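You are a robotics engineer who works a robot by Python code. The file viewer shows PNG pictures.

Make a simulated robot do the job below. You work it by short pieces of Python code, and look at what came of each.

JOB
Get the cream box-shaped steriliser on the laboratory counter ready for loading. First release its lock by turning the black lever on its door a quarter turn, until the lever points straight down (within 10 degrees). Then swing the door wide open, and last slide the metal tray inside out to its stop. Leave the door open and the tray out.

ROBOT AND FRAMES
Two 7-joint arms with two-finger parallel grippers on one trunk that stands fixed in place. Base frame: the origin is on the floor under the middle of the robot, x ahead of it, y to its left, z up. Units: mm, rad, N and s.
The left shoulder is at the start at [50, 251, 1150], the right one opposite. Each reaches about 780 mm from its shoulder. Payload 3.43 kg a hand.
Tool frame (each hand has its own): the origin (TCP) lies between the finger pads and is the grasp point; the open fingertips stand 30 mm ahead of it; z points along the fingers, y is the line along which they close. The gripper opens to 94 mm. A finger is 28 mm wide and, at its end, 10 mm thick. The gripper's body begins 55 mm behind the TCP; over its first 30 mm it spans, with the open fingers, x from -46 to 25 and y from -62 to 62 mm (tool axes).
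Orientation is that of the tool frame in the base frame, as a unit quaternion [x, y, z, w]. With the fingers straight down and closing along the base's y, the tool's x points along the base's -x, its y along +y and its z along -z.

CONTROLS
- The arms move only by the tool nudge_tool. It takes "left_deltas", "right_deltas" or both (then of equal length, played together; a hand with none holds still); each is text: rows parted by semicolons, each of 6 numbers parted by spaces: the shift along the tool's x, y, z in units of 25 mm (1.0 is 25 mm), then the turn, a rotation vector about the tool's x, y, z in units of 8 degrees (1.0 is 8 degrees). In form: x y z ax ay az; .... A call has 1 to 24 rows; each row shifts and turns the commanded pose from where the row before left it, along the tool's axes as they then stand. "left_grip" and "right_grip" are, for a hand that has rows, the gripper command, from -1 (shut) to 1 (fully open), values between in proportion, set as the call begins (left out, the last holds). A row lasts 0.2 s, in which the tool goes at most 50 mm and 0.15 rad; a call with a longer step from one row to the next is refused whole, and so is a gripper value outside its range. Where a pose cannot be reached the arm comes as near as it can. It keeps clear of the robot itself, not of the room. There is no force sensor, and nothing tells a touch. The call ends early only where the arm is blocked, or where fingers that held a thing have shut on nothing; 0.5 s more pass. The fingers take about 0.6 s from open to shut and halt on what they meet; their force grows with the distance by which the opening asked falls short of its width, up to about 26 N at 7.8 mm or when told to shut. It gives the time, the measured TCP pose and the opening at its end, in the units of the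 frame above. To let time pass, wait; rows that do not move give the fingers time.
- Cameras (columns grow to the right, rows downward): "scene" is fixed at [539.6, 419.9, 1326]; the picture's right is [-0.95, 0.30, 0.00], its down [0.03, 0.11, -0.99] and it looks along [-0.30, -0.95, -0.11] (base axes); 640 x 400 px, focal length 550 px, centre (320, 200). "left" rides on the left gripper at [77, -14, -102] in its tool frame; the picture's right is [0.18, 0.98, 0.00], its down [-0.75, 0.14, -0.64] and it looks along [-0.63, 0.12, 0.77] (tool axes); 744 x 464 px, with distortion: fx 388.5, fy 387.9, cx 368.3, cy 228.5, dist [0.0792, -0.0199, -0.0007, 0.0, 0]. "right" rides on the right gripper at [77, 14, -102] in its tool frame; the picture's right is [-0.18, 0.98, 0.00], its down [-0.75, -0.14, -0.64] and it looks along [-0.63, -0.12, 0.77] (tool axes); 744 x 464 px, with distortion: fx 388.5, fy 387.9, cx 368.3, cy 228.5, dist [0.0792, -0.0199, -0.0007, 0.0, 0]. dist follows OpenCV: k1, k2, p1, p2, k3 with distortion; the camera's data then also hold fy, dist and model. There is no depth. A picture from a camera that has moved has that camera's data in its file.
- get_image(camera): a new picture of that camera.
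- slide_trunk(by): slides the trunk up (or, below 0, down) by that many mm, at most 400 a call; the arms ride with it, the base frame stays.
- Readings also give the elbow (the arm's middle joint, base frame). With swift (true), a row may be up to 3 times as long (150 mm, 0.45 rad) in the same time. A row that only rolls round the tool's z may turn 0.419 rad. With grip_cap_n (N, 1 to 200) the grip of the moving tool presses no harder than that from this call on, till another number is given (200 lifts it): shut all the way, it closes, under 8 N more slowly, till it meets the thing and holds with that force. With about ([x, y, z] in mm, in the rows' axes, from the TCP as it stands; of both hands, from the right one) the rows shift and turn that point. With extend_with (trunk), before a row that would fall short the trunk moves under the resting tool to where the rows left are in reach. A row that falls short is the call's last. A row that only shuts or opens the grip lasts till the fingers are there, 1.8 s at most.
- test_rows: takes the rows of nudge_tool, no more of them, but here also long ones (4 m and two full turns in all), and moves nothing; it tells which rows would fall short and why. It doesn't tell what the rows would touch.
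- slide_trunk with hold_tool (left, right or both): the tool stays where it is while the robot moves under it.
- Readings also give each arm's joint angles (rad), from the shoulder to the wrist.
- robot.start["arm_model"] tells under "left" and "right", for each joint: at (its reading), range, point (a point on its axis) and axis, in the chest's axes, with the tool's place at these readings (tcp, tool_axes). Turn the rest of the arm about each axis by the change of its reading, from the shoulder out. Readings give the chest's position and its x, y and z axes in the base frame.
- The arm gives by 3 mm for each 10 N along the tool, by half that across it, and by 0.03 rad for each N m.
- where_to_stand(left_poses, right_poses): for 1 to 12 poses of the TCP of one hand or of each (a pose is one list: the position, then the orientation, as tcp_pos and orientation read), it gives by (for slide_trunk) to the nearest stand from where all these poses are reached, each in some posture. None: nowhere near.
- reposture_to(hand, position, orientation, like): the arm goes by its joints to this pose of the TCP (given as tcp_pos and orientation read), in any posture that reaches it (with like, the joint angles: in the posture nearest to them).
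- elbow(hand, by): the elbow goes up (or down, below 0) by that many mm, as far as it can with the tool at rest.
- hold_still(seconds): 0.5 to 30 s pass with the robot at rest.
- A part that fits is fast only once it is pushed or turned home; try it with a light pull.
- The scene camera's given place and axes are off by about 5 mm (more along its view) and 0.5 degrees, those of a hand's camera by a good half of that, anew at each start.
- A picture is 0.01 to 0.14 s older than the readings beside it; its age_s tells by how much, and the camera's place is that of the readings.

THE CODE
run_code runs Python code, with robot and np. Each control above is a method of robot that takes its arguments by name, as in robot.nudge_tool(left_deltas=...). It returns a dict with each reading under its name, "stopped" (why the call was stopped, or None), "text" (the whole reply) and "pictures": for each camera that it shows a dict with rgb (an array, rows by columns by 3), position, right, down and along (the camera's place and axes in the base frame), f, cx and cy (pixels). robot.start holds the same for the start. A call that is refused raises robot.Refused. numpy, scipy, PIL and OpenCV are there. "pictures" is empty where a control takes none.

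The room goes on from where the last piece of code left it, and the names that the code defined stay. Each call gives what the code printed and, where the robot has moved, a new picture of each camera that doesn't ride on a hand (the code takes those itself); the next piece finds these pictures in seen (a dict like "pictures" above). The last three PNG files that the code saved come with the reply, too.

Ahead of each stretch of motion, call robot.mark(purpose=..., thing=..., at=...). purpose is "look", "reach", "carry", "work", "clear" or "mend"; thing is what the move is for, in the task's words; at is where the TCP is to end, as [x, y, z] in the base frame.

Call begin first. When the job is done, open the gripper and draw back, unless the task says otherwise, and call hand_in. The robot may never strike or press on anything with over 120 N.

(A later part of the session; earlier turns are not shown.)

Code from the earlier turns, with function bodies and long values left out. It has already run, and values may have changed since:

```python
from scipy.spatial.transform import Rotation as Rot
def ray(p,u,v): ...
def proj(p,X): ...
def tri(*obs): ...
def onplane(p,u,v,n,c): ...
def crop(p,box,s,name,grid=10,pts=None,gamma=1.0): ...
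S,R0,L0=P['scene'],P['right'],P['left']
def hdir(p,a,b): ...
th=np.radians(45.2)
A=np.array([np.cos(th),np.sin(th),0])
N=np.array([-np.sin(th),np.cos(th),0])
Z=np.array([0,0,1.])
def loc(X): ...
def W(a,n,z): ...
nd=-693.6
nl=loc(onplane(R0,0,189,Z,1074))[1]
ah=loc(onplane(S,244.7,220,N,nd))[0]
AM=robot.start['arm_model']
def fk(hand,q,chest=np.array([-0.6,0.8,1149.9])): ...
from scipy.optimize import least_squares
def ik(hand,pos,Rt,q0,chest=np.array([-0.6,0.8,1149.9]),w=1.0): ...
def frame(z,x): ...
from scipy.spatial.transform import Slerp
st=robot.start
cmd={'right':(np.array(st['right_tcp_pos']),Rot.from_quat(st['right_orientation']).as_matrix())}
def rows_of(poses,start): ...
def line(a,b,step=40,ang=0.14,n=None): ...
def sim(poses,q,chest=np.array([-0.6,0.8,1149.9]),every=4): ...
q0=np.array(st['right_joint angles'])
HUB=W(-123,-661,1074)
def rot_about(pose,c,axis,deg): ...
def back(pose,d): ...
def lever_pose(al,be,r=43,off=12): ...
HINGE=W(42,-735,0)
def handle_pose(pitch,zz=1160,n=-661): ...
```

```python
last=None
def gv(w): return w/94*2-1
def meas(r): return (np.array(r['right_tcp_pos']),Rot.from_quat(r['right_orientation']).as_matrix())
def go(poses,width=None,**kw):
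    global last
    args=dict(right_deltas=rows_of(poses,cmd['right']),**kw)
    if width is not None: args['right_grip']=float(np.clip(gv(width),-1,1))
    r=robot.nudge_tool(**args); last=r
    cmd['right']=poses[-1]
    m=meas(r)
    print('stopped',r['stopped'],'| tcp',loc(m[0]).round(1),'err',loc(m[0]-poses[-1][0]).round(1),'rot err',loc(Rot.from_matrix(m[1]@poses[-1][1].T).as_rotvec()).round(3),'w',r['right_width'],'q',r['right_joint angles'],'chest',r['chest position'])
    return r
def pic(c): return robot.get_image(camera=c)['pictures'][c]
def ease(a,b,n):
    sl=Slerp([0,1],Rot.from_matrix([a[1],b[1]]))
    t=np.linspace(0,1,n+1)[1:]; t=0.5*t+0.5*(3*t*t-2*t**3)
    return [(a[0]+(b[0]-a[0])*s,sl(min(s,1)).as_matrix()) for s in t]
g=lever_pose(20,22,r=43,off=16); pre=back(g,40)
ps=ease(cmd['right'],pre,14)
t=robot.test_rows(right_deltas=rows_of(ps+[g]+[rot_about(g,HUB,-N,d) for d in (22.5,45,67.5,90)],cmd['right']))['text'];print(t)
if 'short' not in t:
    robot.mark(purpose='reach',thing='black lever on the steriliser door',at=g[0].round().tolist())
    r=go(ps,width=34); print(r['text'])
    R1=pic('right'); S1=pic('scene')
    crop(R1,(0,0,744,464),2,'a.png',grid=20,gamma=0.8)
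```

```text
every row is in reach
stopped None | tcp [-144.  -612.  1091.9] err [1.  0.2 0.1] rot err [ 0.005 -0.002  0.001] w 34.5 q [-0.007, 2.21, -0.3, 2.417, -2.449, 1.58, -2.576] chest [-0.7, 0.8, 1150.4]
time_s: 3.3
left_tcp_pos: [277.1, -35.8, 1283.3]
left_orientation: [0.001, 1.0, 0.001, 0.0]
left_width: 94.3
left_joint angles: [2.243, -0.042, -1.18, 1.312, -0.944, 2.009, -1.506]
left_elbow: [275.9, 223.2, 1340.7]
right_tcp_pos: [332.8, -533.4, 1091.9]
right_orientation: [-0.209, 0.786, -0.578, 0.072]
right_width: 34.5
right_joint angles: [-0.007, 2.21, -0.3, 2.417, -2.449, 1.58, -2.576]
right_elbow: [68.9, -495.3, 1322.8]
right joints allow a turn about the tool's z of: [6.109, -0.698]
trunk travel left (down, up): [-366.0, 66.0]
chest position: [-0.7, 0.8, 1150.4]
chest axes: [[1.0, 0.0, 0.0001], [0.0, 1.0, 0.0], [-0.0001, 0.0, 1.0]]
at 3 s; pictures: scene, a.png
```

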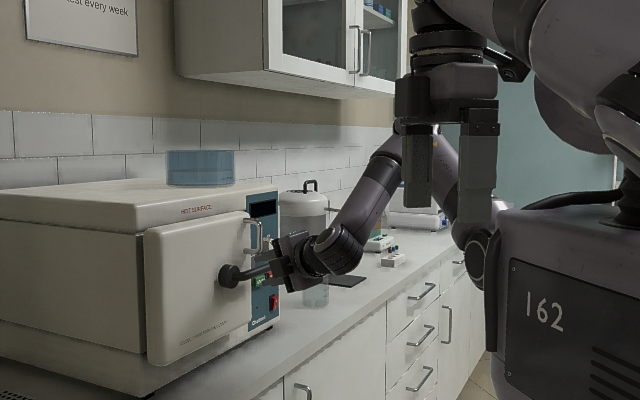

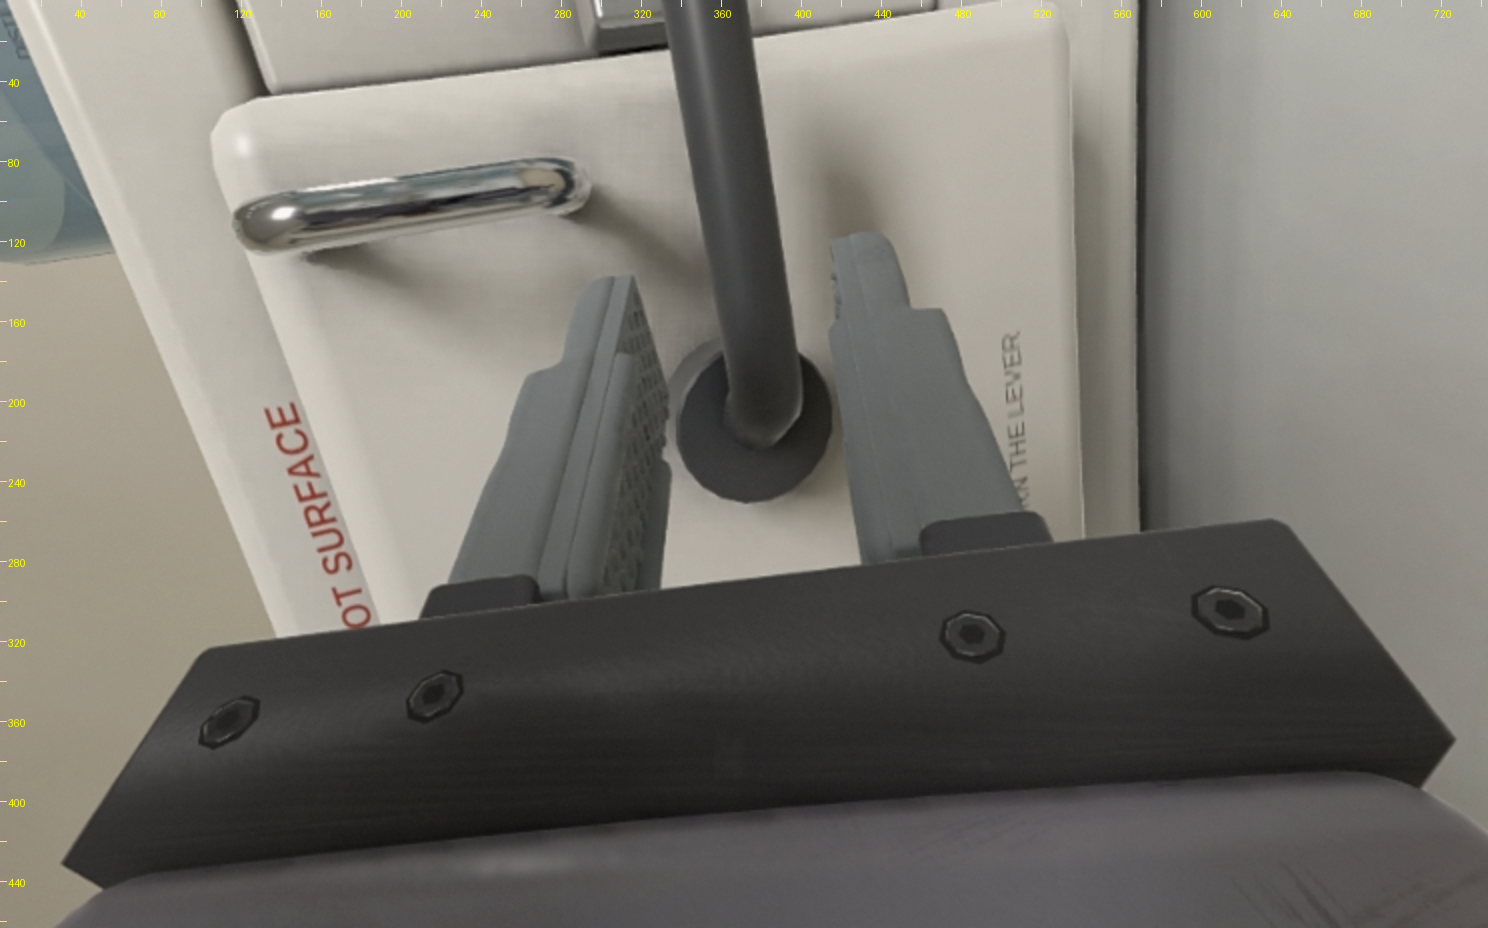

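```python
def T(*o):
    X,e=tri(*o); return loc(X).round(1),e
print('hub',T((S,233,276.5),(R0,95,238),(R1,375.5,210)),T((R0,95,238),(R1,375.5,210)),T((S,233,276.5),(R1,375.5,210)))
print('text end',T((S,227,321),(R0,133,195),(R1,504,165)),T((R0,133,195),(R1,504,165)))
print('S',T((S,192.5,210),(R0,33,409),(R1,168,282)),T((R0,33,409),(R1,168,282)))
print('bar',T((S,259,237),(R1,205,100)))
print('lever',loc(onplane(R1,353,0,N,-661)),loc(onplane(R1,368,100,N,-661)),loc(onplane(R1,378.5,170,N,-661)), loc(onplane(R1,348,100,N,-661))-loc(onplane(R1,388,96,N,-661)))
m=meas(last)
def tips(m,w):
    return np.array([m[0]+m[1]@np.array([x,y*w/2,30]) for x in (14,-14) for y in (1,-1)])
print(proj(R1,tips(m,34.5)))
m0=meas(st); print(proj(R0,tips(m0,93.7)))
circ=[W(-123+23*np.cos(t),-676,1074+23*np.sin(t)) for t in np.linspace(0,6.28,24)]
pts=np.r_[tips(m,34.5),circ,[W(a,-661,1074) for a in range(-220,-130,10)],[W(-187,-661,z) for z in range(1109,1170,10)]]
crop(R1,(100,0,500,300),3,'a.png',grid=20,gamma=0.8,pts=proj(R1,pts))
crop(S1,(205,200,335,310),8,'b.png',gamma=0.7,pts=proj(S1,pts))
crop(R0,(0,80,300,300),4,'c.png',gamma=0.7,pts=proj(R0,np.r_[pts[4:],tips(m0,93.7)]))
```

```text
hub (array([-125.2, -678.6, 1072.5]), [0.9, 1.9, 1.4]) (array([-124.7, -682.3, 1070.5]), [1.1, 1.1]) (array([-126.6, -678.7, 1072.5]), [0.2, 0.2])
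text end (array([-127.7, -696.4,  985.2]), [1.0, 2.4, 2.0]) (array([-127.2, -702.9,  980.1]), [1.5, 1.5])
S (array([ -94.7, -743.9, 1193.6]), [2.3, 1.5, 1.9]) (array([ -94. , -747.1, 1192.4]), [0.6, 0.6])
bar (array([-189.1, -662.6, 1136.1]), [1.3, 1.3])
lever [-215.485 -661.    1071.43 ] [-178.902 -661.    1071.932] [-149.137 -661.    1072.382] [-1.27   0.    17.562]
[[410.463 124.135]
 [315.908 140.605]
 [418.43  189.195]
 [334.483 202.057]]
[[496.222 104.537]
 [239.366 150.484]
 [494.154 173.426]
 [266.314 209.356]]
at 3 s; pictures: a.png, b.png, c.png
```

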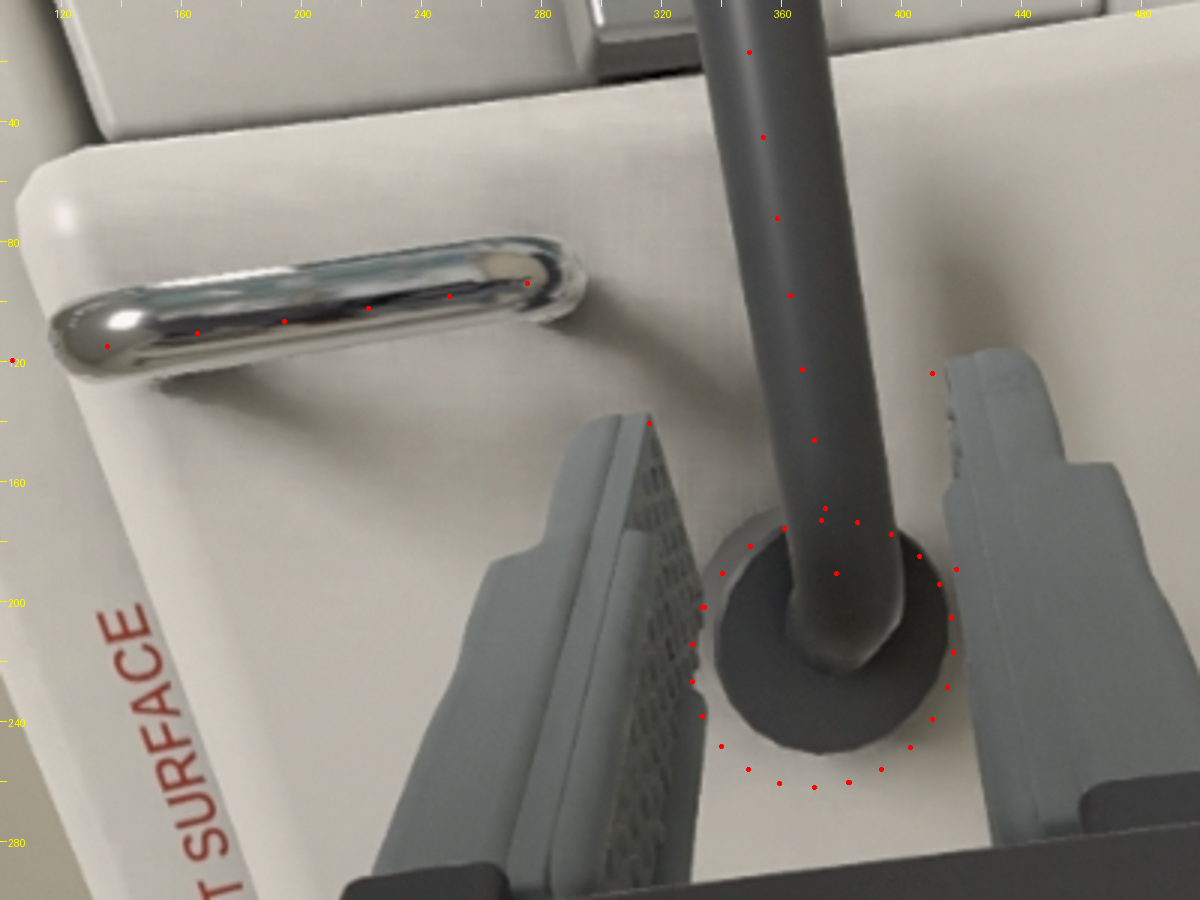

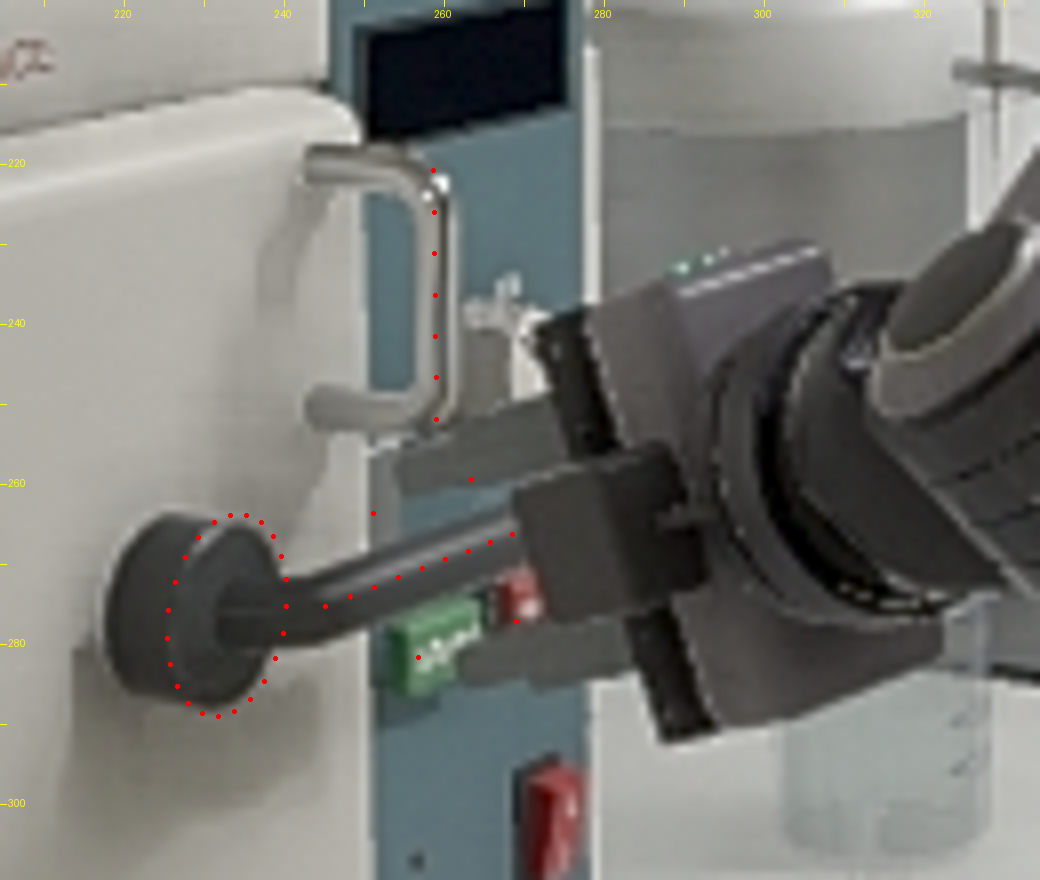

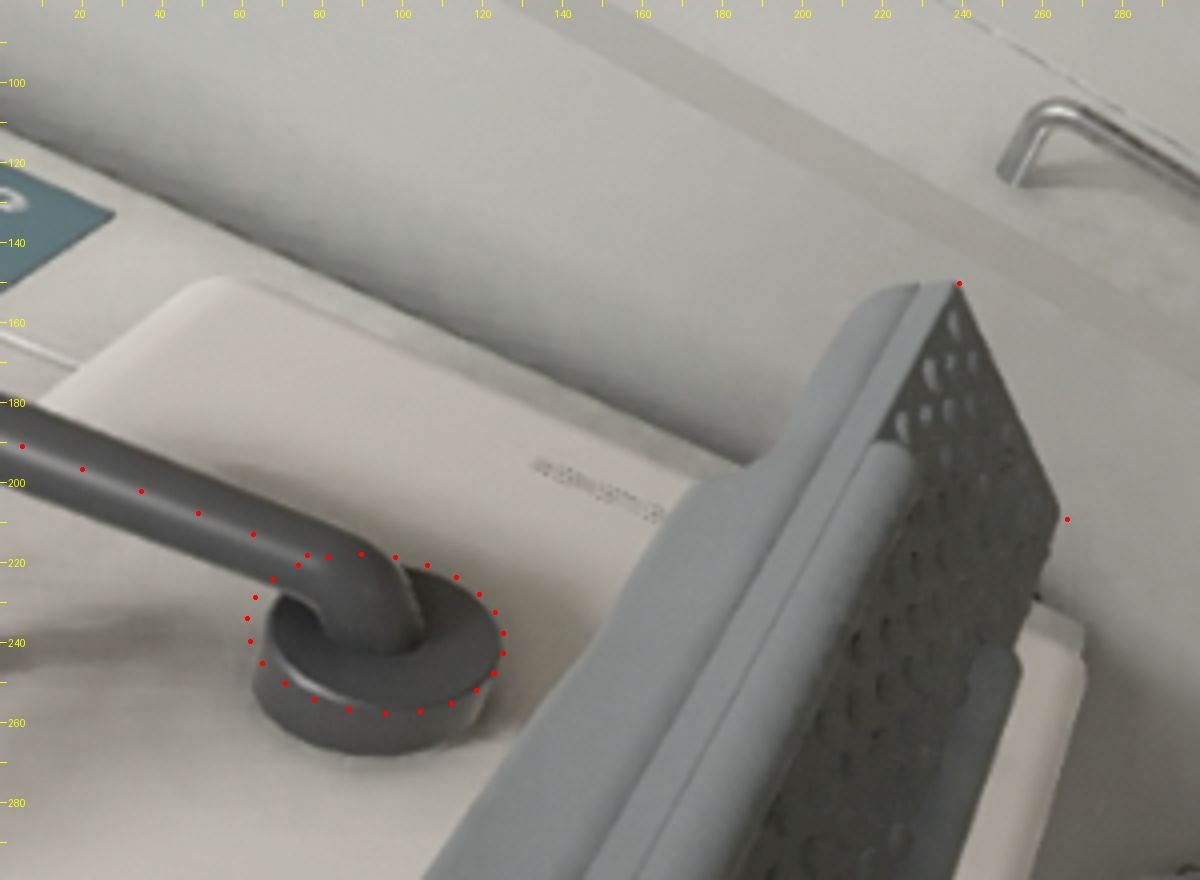

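```python
mL=(np.array(st['left_tcp_pos']),Rot.from_quat(st['left_orientation']).as_matrix())
def tips2(m,w,th=10):
    return np.array([m[0]+m[1]@np.array([x,y,30]) for x in (14,-14) for y in (w/2+th,w/2,-w/2,-w/2-th)])
pp=proj(S,np.r_[tips2(m0,93.7),tips2(mL,94.3)]);print(pp)
crop(S,(310,170,390,235),12,'a.png',gamma=0.6,pts=pp)
crop(S,(390,170,510,245),10,'b.png',gamma=0.6,pts=pp)
```

```text
[[368.704 223.394]
 [365.747 222.256]
 [341.386 212.881]
 [339.096 212.   ]
 [348.52  224.429]
 [345.794 223.263]
 [323.376 213.678]
 [321.273 212.779]
 [486.828 223.176]
 [480.057 221.502]
 [427.325 208.469]
 [422.691 207.323]
 [458.005 224.738]
 [451.694 223.003]
 [402.703 209.534]
 [398.411 208.354]]
at 3 s; pictures: a.png, b.png
```

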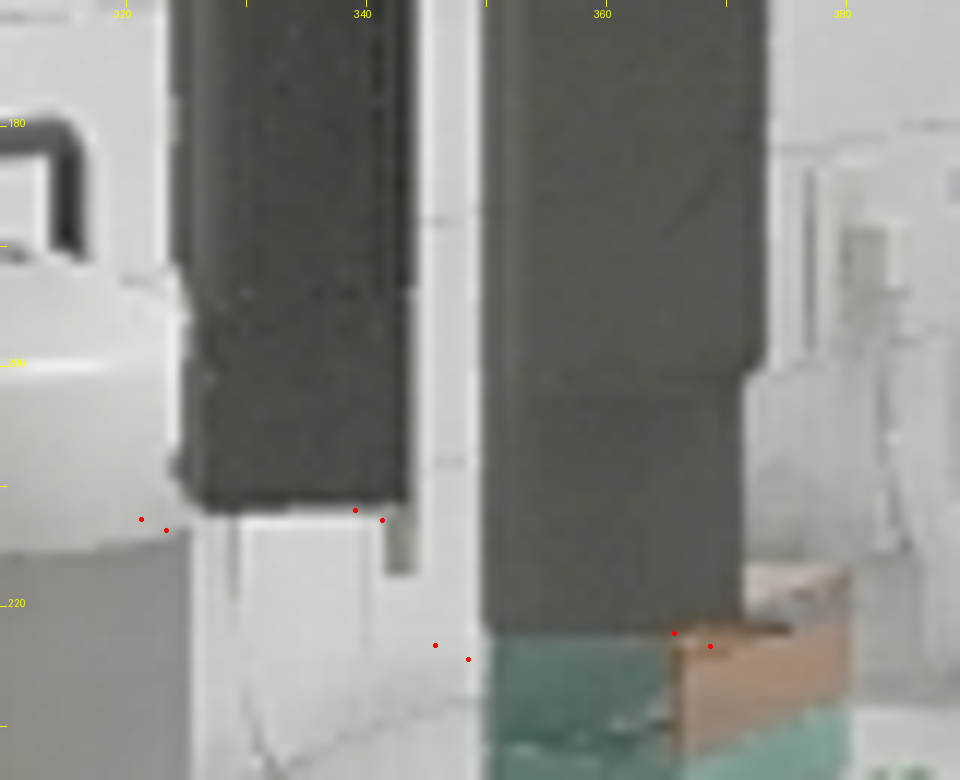

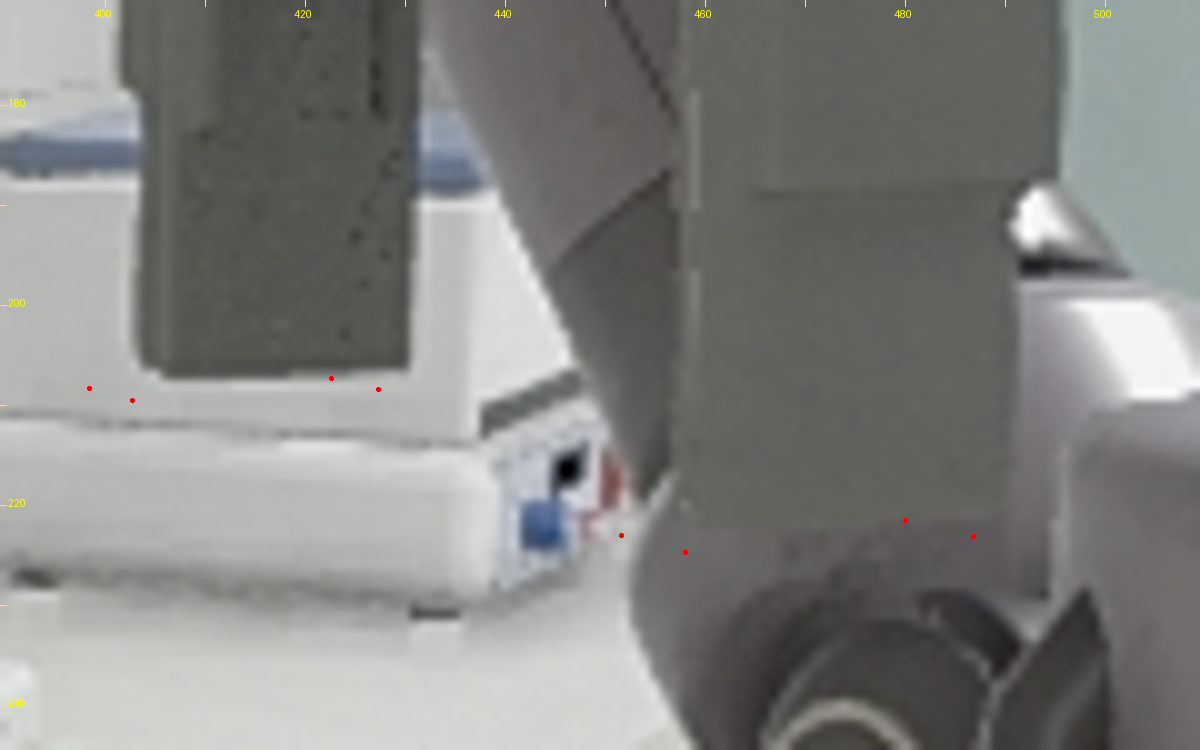

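```python
def adj(p,x):
    C=np.c_[p['right'],p['down'],p['along']]; q=dict(p)
    q['position']=np.array(p['position'])+C@x[:3]; C=C@Rot.from_rotvec(x[3:]).as_matrix()
    q['right'],q['down'],q['along']=C.T; return q
def tp(m,x,y,z=30): return m[0]+m[1]@np.array([x,y,z])
known=[('s',S,tp(m0,14,-46.85),(343.8,211.3)),('s',S,tp(m0,-14,-46.85),(326.5,212.3)),('s',S,tp(m0,-14,46.85),(349.5,221.5)),('s',S,tp(m0,14,56),(371.3,221.6)),
 ('s',S,tp(mL,14,-47.15),(430.5,206.3)),('s',S,tp(mL,-14,-47.15),(406.8,207.3)),('s',S,tp(mL,-14,47.15),(456.7,221)),('s',S,tp(mL,14,56.5),(490.5,221)),
 ('s',S,tp(m,-14,-17.25),(255,261.5)),
 ('r',R0,tp(m0,14,-46.85),(238.5,149.5)),('r',R0,tp(m0,-14,-46.85),(264.5,208)),('r',R0,tp(m0,14,46.85),(502.5,103.5)),('r',R0,tp(m0,-14,46.85),(499.5,172)),
 ('r',R1,tp(m,14,-17.25),(316,137)),('r',R1,tp(m,14,17.25),(414.5,119.5))]
feats={'hub':[('s',S,(233,276.5)),('r',R0,(95,238)),('r',R1,(375.5,211))],
 'text':[('s',S,(227,321)),('r',R0,(133,195)),('r',R1,(504,165))],
 'S':[('s',S,(192.5,210)),('r',R0,(33,409)),('r',R1,(168,282))],
 'panel':[('s',S,(247.7,331.3)),('r',R0,(28.7,133))],
 'E':[('s',S,(211.5,206.5)),('r',R1,(139,202))]}
X0=np.concatenate([tri(*[(o[1],*o[2]) for o in v])[0] for v in feats.values()])
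def res(x):
    c={'s':x[:6],'r':x[6:12]}; out=[x[:3]/np.array([4,4,8]),x[3:6]/.007,x[6:9]/2.5,x[9:12]/.004]
    for k,p,X,uv in known: out.append((proj(adj(p,c[k]),X)[0]-uv)/(0.8 if k=='s' else 3))
    for i,v in enumerate(feats.values()):
        for k,p,uv in v: out.append((proj(adj(p,c[k]),x[12+3*i:15+3*i])[0]-uv)/(0.7 if k=='s' else 2))
    return np.concatenate(out)
s=least_squares(res,np.r_[np.zeros(12),X0],x_scale='jac'); CS,CR=s.x[:6],s.x[6:12]
print(CS,CR,s.cost)
for i,k in enumerate(feats): print(k,loc(s.x[12+3*i:15+3*i]))
Sa,R0a,R1a=adj(S,CS),adj(R0,CR),adj(R1,CR)
print('bar',T((Sa,259,237),(R1a,205,100)))
zh=s.x[14]
print('lever',loc(onplane(R0a,0,189,Z,zh)),loc(onplane(R0a,60,213,Z,zh)))
print('lever',[loc(onplane(R1a,*uv,N,-665)) for uv in [(353,0),(368,100),(378.5,170)]])
print('handle',[loc(onplane(R1a,*uv,N,-666)) for uv in [(116,113),(205,86),(205,116),(290,92)]])
```

```text
[-2.014  0.114 -0.273 -0.003 -0.003  0.003] [-0.278  0.305  1.271 -0.002 -0.002 -0.002] 7.390410824103655
hub [-123.735 -684.152 1071.017]
text [-126.978 -703.193  982.181]
S [ -93.052 -748.145 1193.329]
panel [-257.638 -747.744  911.46 ]
E [-144.896 -746.561 1193.095]
bar (array([-187.8, -668.1, 1135.1]), [0.8, 0.8])
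lever [-194.987 -667.197 1071.017] [-153.065 -668.328 1071.017]
lever [array([-215.131, -665.   , 1071.285]), array([-177.983, -665.   , 1071.734]), array([-147.731, -665.   , 1072.142])]
handle [array([-187.795, -666.   , 1166.175]), array([-192.75, -666.  , 1134.21]), array([-182.289, -666.   , 1137.375]), array([-186.15 , -666.   , 1103.374])]
at 3 s; pictures: none, as the robot has not moved
```

```python
def pic(c):
    p=robot.get_image(camera=c)['pictures'][c]
    return adj(p,CS) if c=='scene' else adj(p,CR) if c=='right' else p
HUB=W(-124,-667,1071.5)
g=lever_pose(20,22,r=43,off=15)
robot.mark(purpose='reach',thing='black lever on the steriliser door',at=g[0].round().tolist())
r=go(ease(cmd['right'],g,4))
if r['stopped'] is None and np.linalg.norm(meas(r)[0]-g[0])<2.5:
    r=go([g],width=0)
R2=pic('right');S2=pic('scene')
crop(R2,(0,0,744,464),2,'a.png',grid=20,gamma=0.8)
crop(S2,(205,200,335,310),8,'b.png',gamma=0.7)
```

```text
stopped None | tcp [-161.  -654.  1074.6] err [ 0.4 -0.1 -1.7] rot err [ 0.005 -0.001 -0.002] w 34.5 q [-0.028, 2.164, -0.384, 2.276, -2.543, 1.461, -2.609] chest [-0.6, 0.9, 1150.2]
stopped None | tcp [-160.8 -654.8 1076. ] err [ 0.6 -0.9 -0.3] rot err [ 0.002 -0.006 -0.002] w 17.8 q [-0.026, 2.164, -0.384, 2.274, -2.541, 1.461, -2.608] chest [-0.7, 0.8, 1150.3]
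at 5 s; pictures: scene, a.png, b.png
```

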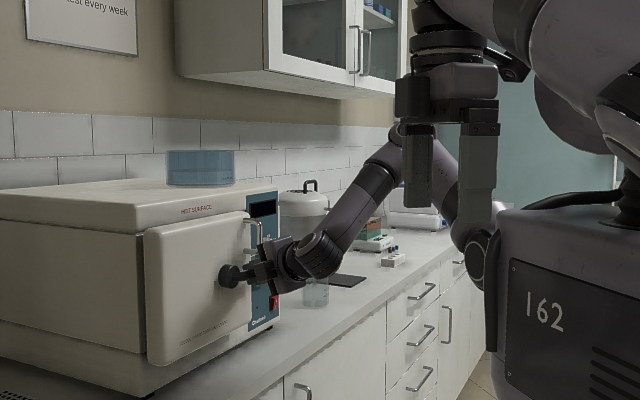

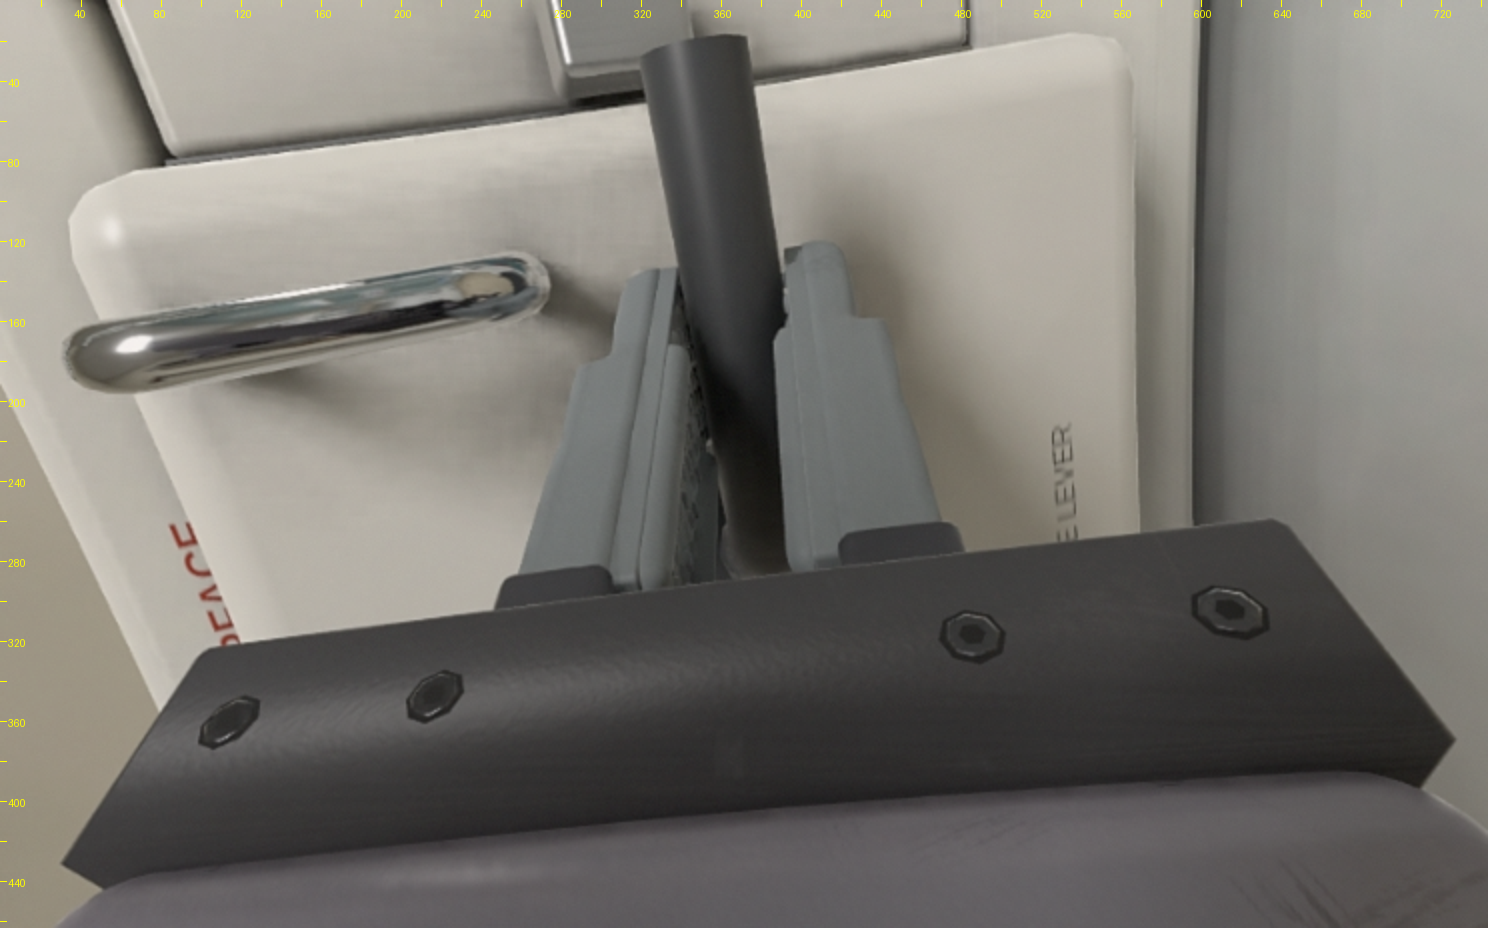

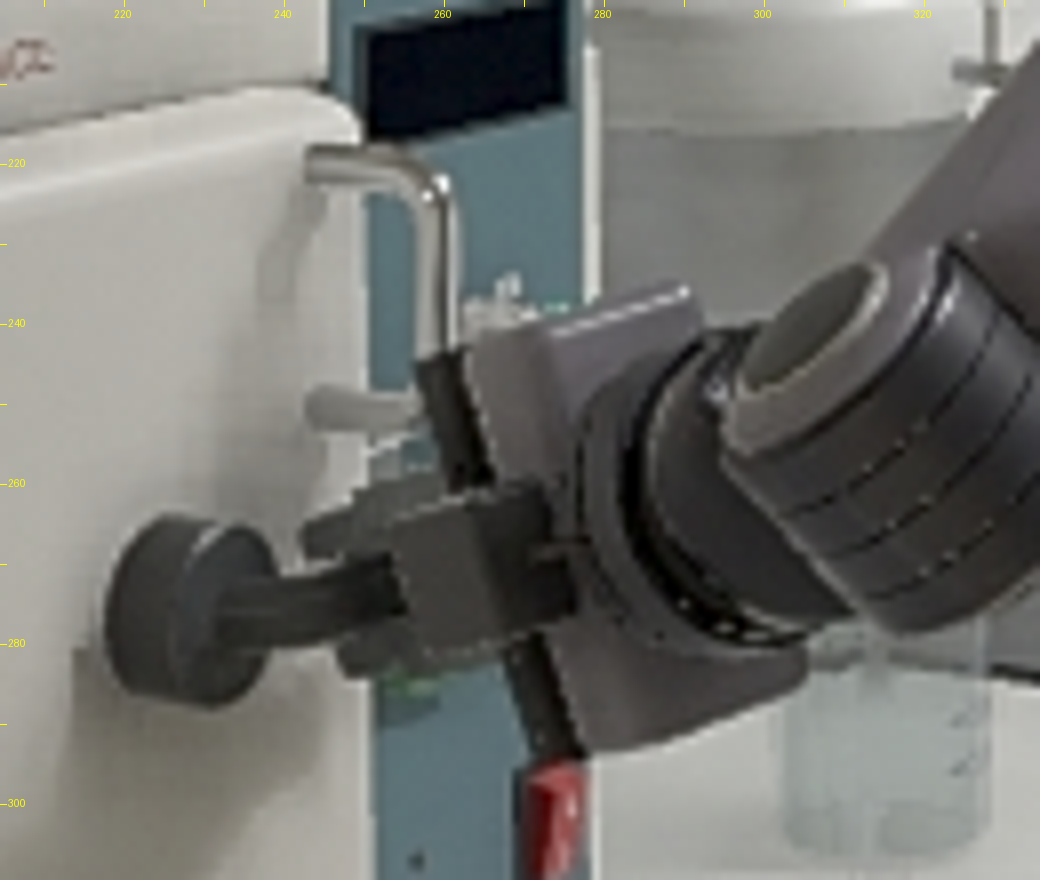

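```python
t=np.linspace(0,1,16)[1:]; t=0.6*t+0.4*(3*t*t-2*t**3)
ps=[rot_about(g,HUB,-N,90*s) for s in t]
tt=robot.test_rows(right_deltas=rows_of(ps,cmd['right']))['text'];print(tt)
if 'short' not in tt:
    robot.mark(purpose='work',thing='black lever on the steriliser door',at=ps[-1][0].round().tolist())
    r=go(ps)
R3=pic('right');S3=pic('scene')
crop(R3,(0,0,744,464),2,'a.png',grid=20,gamma=0.8)
crop(S3,(195,200,345,350),7,'b.png',gamma=0.7)
```

```text
every row is in reach
stopped None | tcp [-129.1 -655.  1031.2] err [-0.3 -1.  -2.9] rot err [0.001 0.007 0.001] w 17.8 q [1.419, 2.035, -1.649, 2.269, -2.862, 0.668, -1.737] chest [0.6, 0.2, 1149.7]
at 9 s; pictures: scene, a.png, b.png
```

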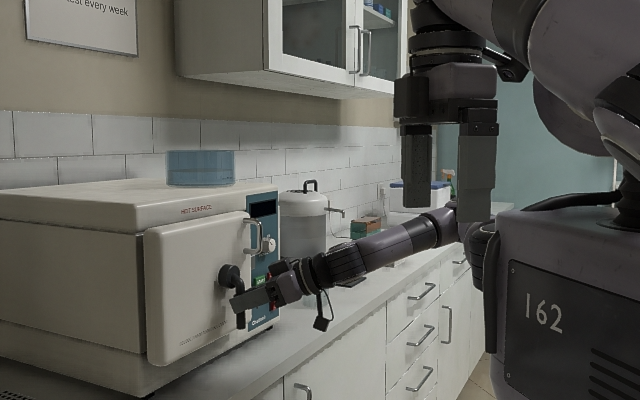

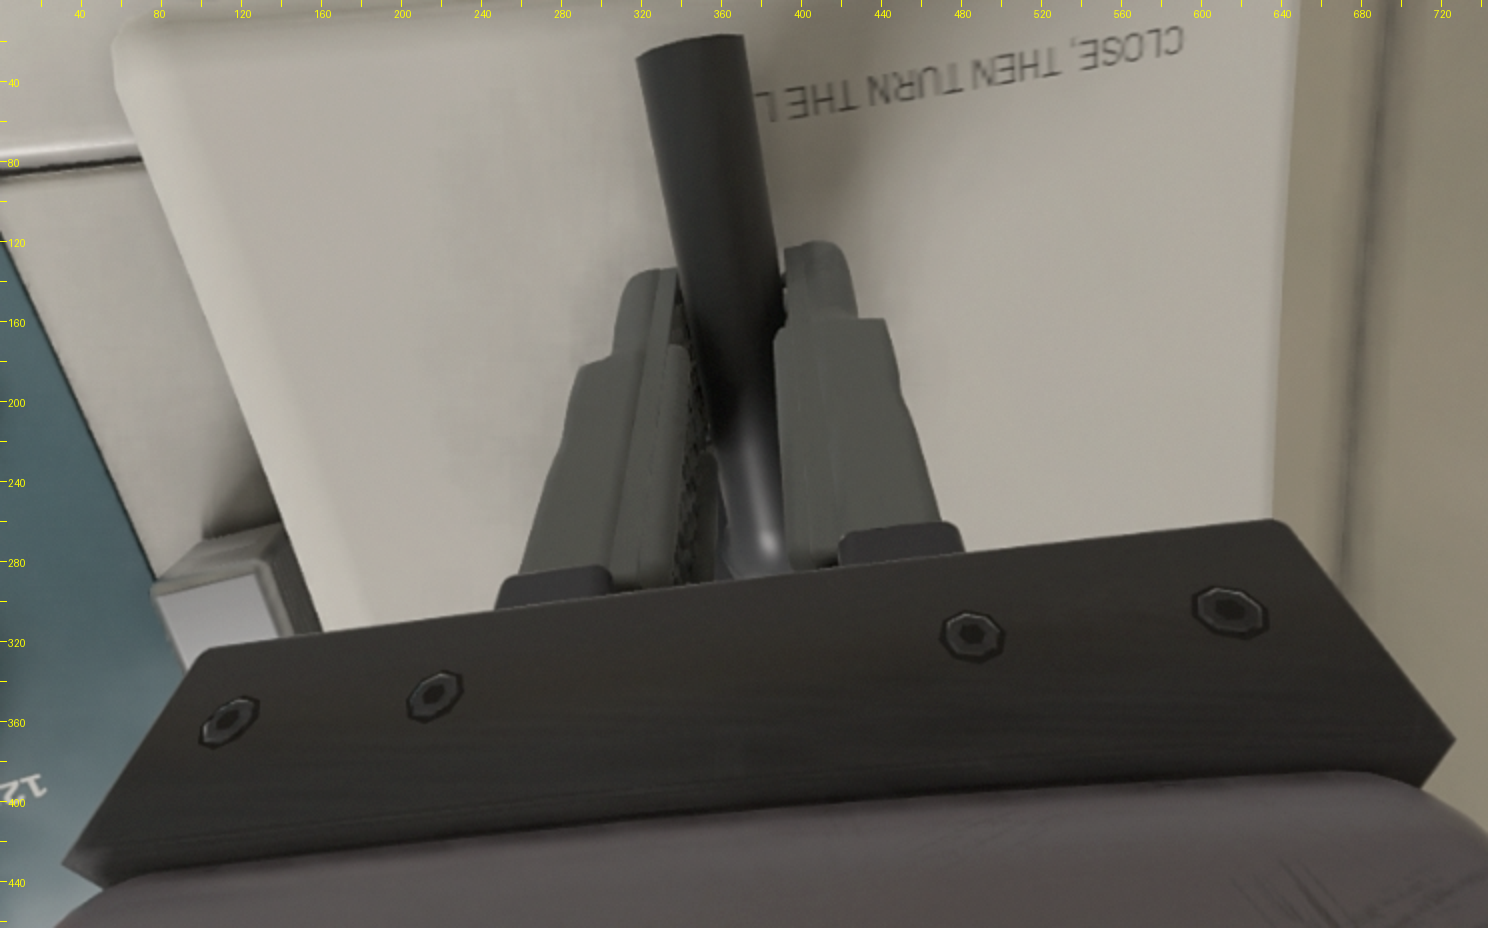

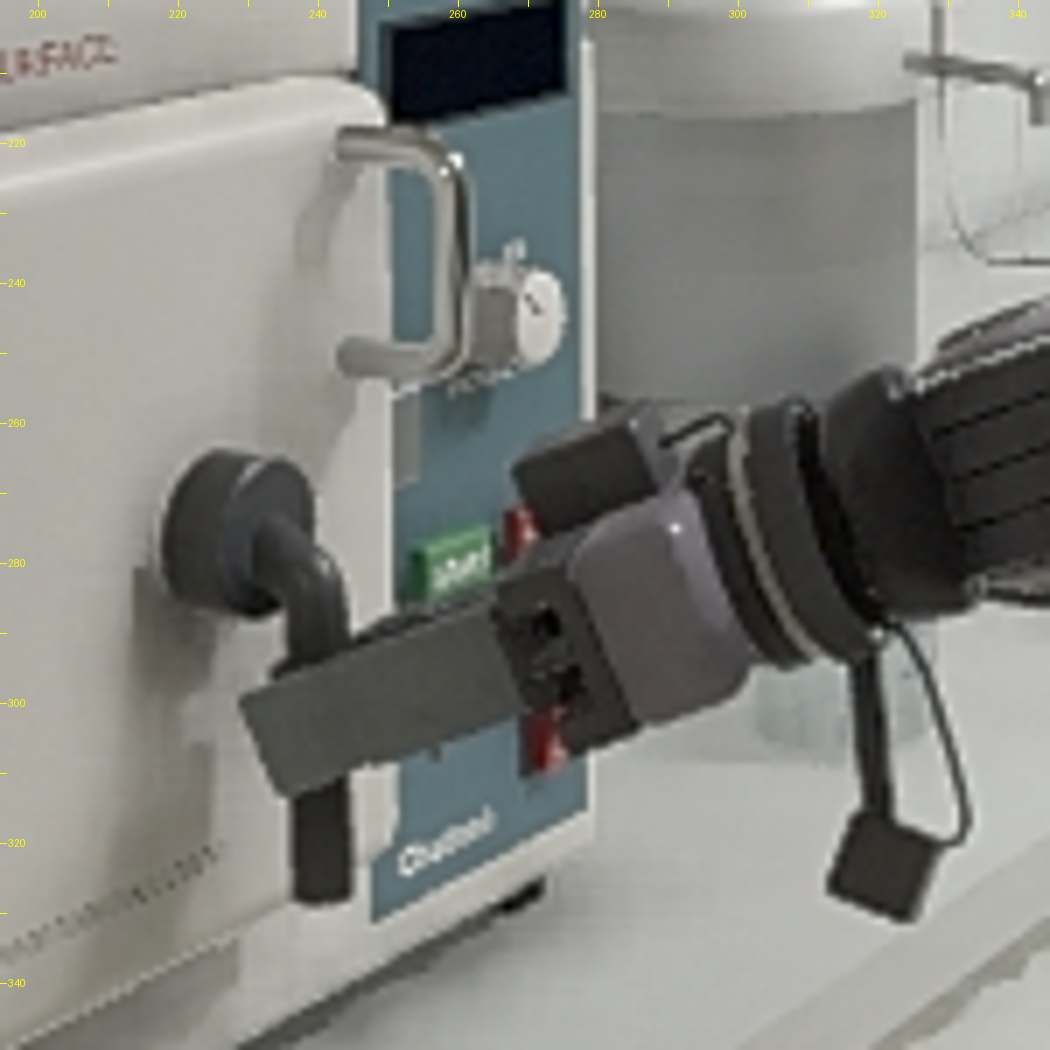

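```python
p1=loc(onplane(S3,239.8,288,N,-667));p2=loc(onplane(S3,240.7,327,N,-667));print(p1,p2,np.degrees(np.arctan2(p2[0]-p1[0],p1[2]-p2[2])))
p1=loc(onplane(R3,361,125,N,-667));p2=loc(onplane(R3,344,24,N,-667));print(p1,p2,np.degrees(np.arctan2(p2[0]-p1[0],p1[2]-p2[2])))
print('text C',T((Sa,179,344),(R3,590,20)))
print('text R',T((Sa,227,321),(R1a,504,165),(R2,529,211),(R0a,133,195)))
print('left edge',[loc(onplane(R3,*uv,N,-703)) for uv in [(648,5),(636,255)]])
print('right edge',[loc(onplane(R3,*uv,N,-712)) for uv in [(70,80),(160,310)]],[loc(onplane(R2,*uv,N,-712)) for uv in [(100,80),(450,29)]])
for a in (38,42,46):
    print(a,[loc(onplane(Sa,*uv,A,a)) for uv in [(144.5,280),(137,280),(162,280)]])
print('body corner',[loc(onplane(Sa,*uv,N,-747)) for uv in [(135.5,215),(140.5,375),(143.5,280)]])
crop(S,(125,215,185,375),7,'a.png',gamma=0.6)
HINGE=W(40,-740,0)
def handle_pose(pitch,zz=1160,n=-664,yaw=0):
    p=np.radians(pitch)
    return (W(-188,n,zz),frame(-N*np.cos(p)-Z*np.sin(p),N*np.sin(p)-Z*np.cos(p)))
ret=back(cmd['right'],40)
for pitch in (70,80,85,90):
    h=handle_pose(pitch); hp=(h[0]+45*N+5*Z,h[1])
    sw=[rot_about(h,HINGE,-Z,d) for d in (20,40,60,80,90,100,110,120)]
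    print(pitch,robot.test_rows(right_deltas=rows_of([ret,hp,h]+sw,cmd['right']))['text'])
```

```text
[-120.512 -667.    1051.38 ] [-120.745 -667.     977.779] -0.181839662042958
[-124.474 -667.    1003.259] [-124.606 -667.     973.349] -0.25310069955388015
text C (array([   0.6, -706. ,  979.8]), [0.9, 0.9])
text R (array([-127. , -703.1,  981.6]), [0.4, 1.4, 1.1, 1.0])
left edge [array([  29.256, -703.   ,  977.293]), array([  30.702, -703.   , 1103.759])]
right edge [array([-215.404, -712.   ,  973.435]), array([-214.989, -712.   , 1067.061])] [array([-217.69 , -712.   , 1151.809]), array([-218.05, -712.  , 1009.77])]
38 [array([  38.   , -740.343, 1095.401]), array([  38.   , -756.937, 1093.427]), array([  38.   , -702.721, 1099.876])]
42 [array([  42.   , -736.279, 1096.839]), array([  42.   , -752.769, 1094.877]), array([  42.   , -698.892, 1101.286])]
46 [array([  46.   , -732.214, 1098.276]), array([  46.   , -748.601, 1096.327]), array([  46.   , -695.062, 1102.696])]
body corner [array([  44.797, -747.   , 1202.164]), array([  48.852, -747.   ,  937.587]), array([  33.624, -747.   , 1093.565])]
70 right hand would fall short: row 9, 10, 11 (row 9: joint 2, 6 at its end (1 is at the shoulder); short by 39.0 mm and 0.157 rad; no clear posture reaches the last pose from here; it does with the tool turned by [0.14, -0.506, 0.0] rad about the base axes; with extend_with the robot looks for a place from which the rows are in reach)
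80 right hand would fall short: row 10, 11 (row 10: joint 2, 6 at its end (1 is at the shoulder); short by 40.0 mm and 0.157 rad; another posture of the arm reaches the last pose; with extend_with the robot looks for a place from which the rows are in reach)
85 right hand would fall short: row 10, 11 (row 10: joint 1, 2, 6 at its end (1 is at the shoulder); short by 22.0 mm and 0.087 rad; another posture of the arm reaches the last pose; with extend_with the robot looks for a place from which the rows are in reach)
90 right hand would fall short: row 10, 11 (row 10: joint 1, 2 at its end (1 is at the shoulder); short by 3.0 mm and 0.017 rad; another posture of the arm reaches the last pose; with extend_with the robot looks for a place from which the rows are in reach)
at 9 s; pictures: scene, a.png
```

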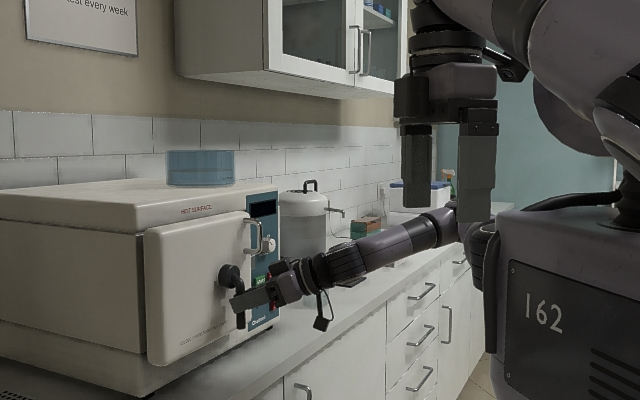

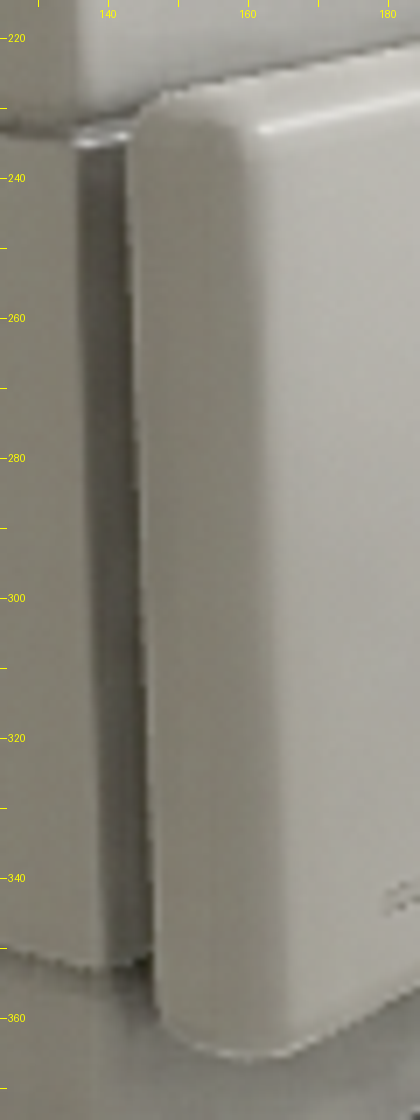

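```python
from scipy.interpolate import PchipInterpolator
def smooth(keys,ks):
    # keys: poses; ks: row index of each
    P_=PchipInterpolator(ks,np.array([k[0] for k in keys]))
    sl=Slerp(ks,Rot.from_matrix([k[1] for k in keys]))
    return [(P_(i),sl(i).as_matrix()) for i in range(1,ks[-1]+1)]
def mixR(a,b,t): return Slerp([0,1],Rot.from_matrix([a,b]))(t).as_matrix()
def steps(ps):
    a=cmd['right'];o=[]
    for p in ps: o.append((np.linalg.norm(p[0]-a[0]),Rot.from_matrix(a[1].T@p[1]).magnitude()));a=p
    return np.array(o).max(0)
HINGE=W(33,-724,0)
c0=cmd['right']
for pitch in (92,96,100):
    h=handle_pose(pitch,zz=1156,n=-667); hp=(h[0]+35*N+0*Z,h[1])
    sw=[rot_about(h,HINGE,-Z,d) for d in (20,40,60,80,90,100,110,115,120)]
    print(pitch,robot.test_rows(right_deltas=rows_of([ret,hp,h]+sw,cmd['right']))['text'])
h=handle_pose(96,zz=1156,n=-667)
keys=[c0,back(c0,32),(W(-165,-606,1085),mixR(c0[1],h[1],0.45)),(W(-187,-628,1150),mixR(c0[1],h[1],0.92)),(W(-188,-650,1156),h[1]),h]
ps=[c0]+smooth(keys,[0,3,10,17,19,22])
print(steps(ps),robot.test_rows(right_deltas=rows_of(ps,cmd['right']))['text'])
for p in ps[::2]: print(loc(p[0]).round(),'tips min n',loc(tips2(p,38))[:,1].min().round(),'bump',loc(tp(p,-46,0,-55)).round())
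print('blue box',[loc(onplane(Sa,*uv,Z,1220)) for uv in [(167,184),(200,186.5),(235,183)]])
```

```text
92 every row is in reach
96 every row is in reach
100 every row is in reach
[12.187  0.089] every row is in reach
[-129. -654. 1034.] tips min n -695.0 bump [-140. -622. 1097.]
[-135. -633. 1042.] tips min n -674.0 bump [-147. -601. 1105.]
[-144. -622. 1051.] tips min n -662.0 bump [-154. -595. 1117.]
[-153. -613. 1061.] tips min n -652.0 bump [-160. -597. 1130.]
[-161. -607. 1072.] tips min n -644.0 bump [-166. -603. 1143.]
[-165. -606. 1085.] tips min n -639.0 bump [-168. -613. 1156.]
[-168. -609. 1103.] tips min n -638.0 bump [-170. -629. 1172.]
[-175. -616. 1125.] tips min n -639.0 bump [-175. -646. 1190.]
[-183. -624. 1144.] tips min n -641.0 bump [-182. -665. 1203.]
[-189. -638. 1154.] tips min n -651.0 bump [-188. -687. 1206.]
[-188. -657. 1156.] tips min n -668.0 bump [-188. -709. 1206.]
[-188. -667. 1156.] tips min n -678.0 bump [-188. -718. 1206.]
blue box [array([-257.282, -959.648, 1220.   ]), array([-239.873, -851.222, 1220.   ]), array([-343.757, -835.609, 1220.   ])]
at 9 s; pictures: scene
```

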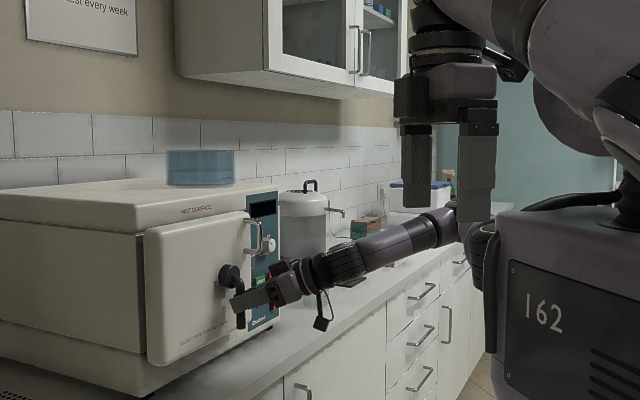

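```python
h=handle_pose(93,zz=1156,n=-668)
keys=[c0,back(c0,34),(W(-165,-606,1085),mixR(c0[1],h[1],0.45)),(W(-187,-628,1150),mixR(c0[1],h[1],0.92)),(W(-188,-648,1156),h[1]),h]
ps=[c0]+smooth(keys,[0,3,8,13,15,17])
tt=robot.test_rows(right_deltas=rows_of(ps,cmd['right']))['text'];print(steps(ps),tt)
if 'short' not in tt:
    robot.mark(purpose='reach',thing='handle of the steriliser door',at=h[0].round().tolist())
    r=go(ps,width=34)
R4=pic('right');S4=pic('scene')
crop(R4,(0,0,744,464),2,'a.png',grid=20,gamma=0.8)
crop(S4,(175,120,345,350),5,'b.png',gamma=0.7)
```

```text
[17.392  0.12 ] every row is in reach
stopped None | tcp [-188.6 -668.3 1155.2] err [-0.6 -0.3 -0.8] rot err [ 0.001 -0.004 -0.002] w 33.8 q [-0.11, 2.012, 0.18, 1.192, -1.147, 1.824, -2.623] chest [1.0, -0.6, 1150.3]
at 13 s; pictures: scene, a.png, b.png
```

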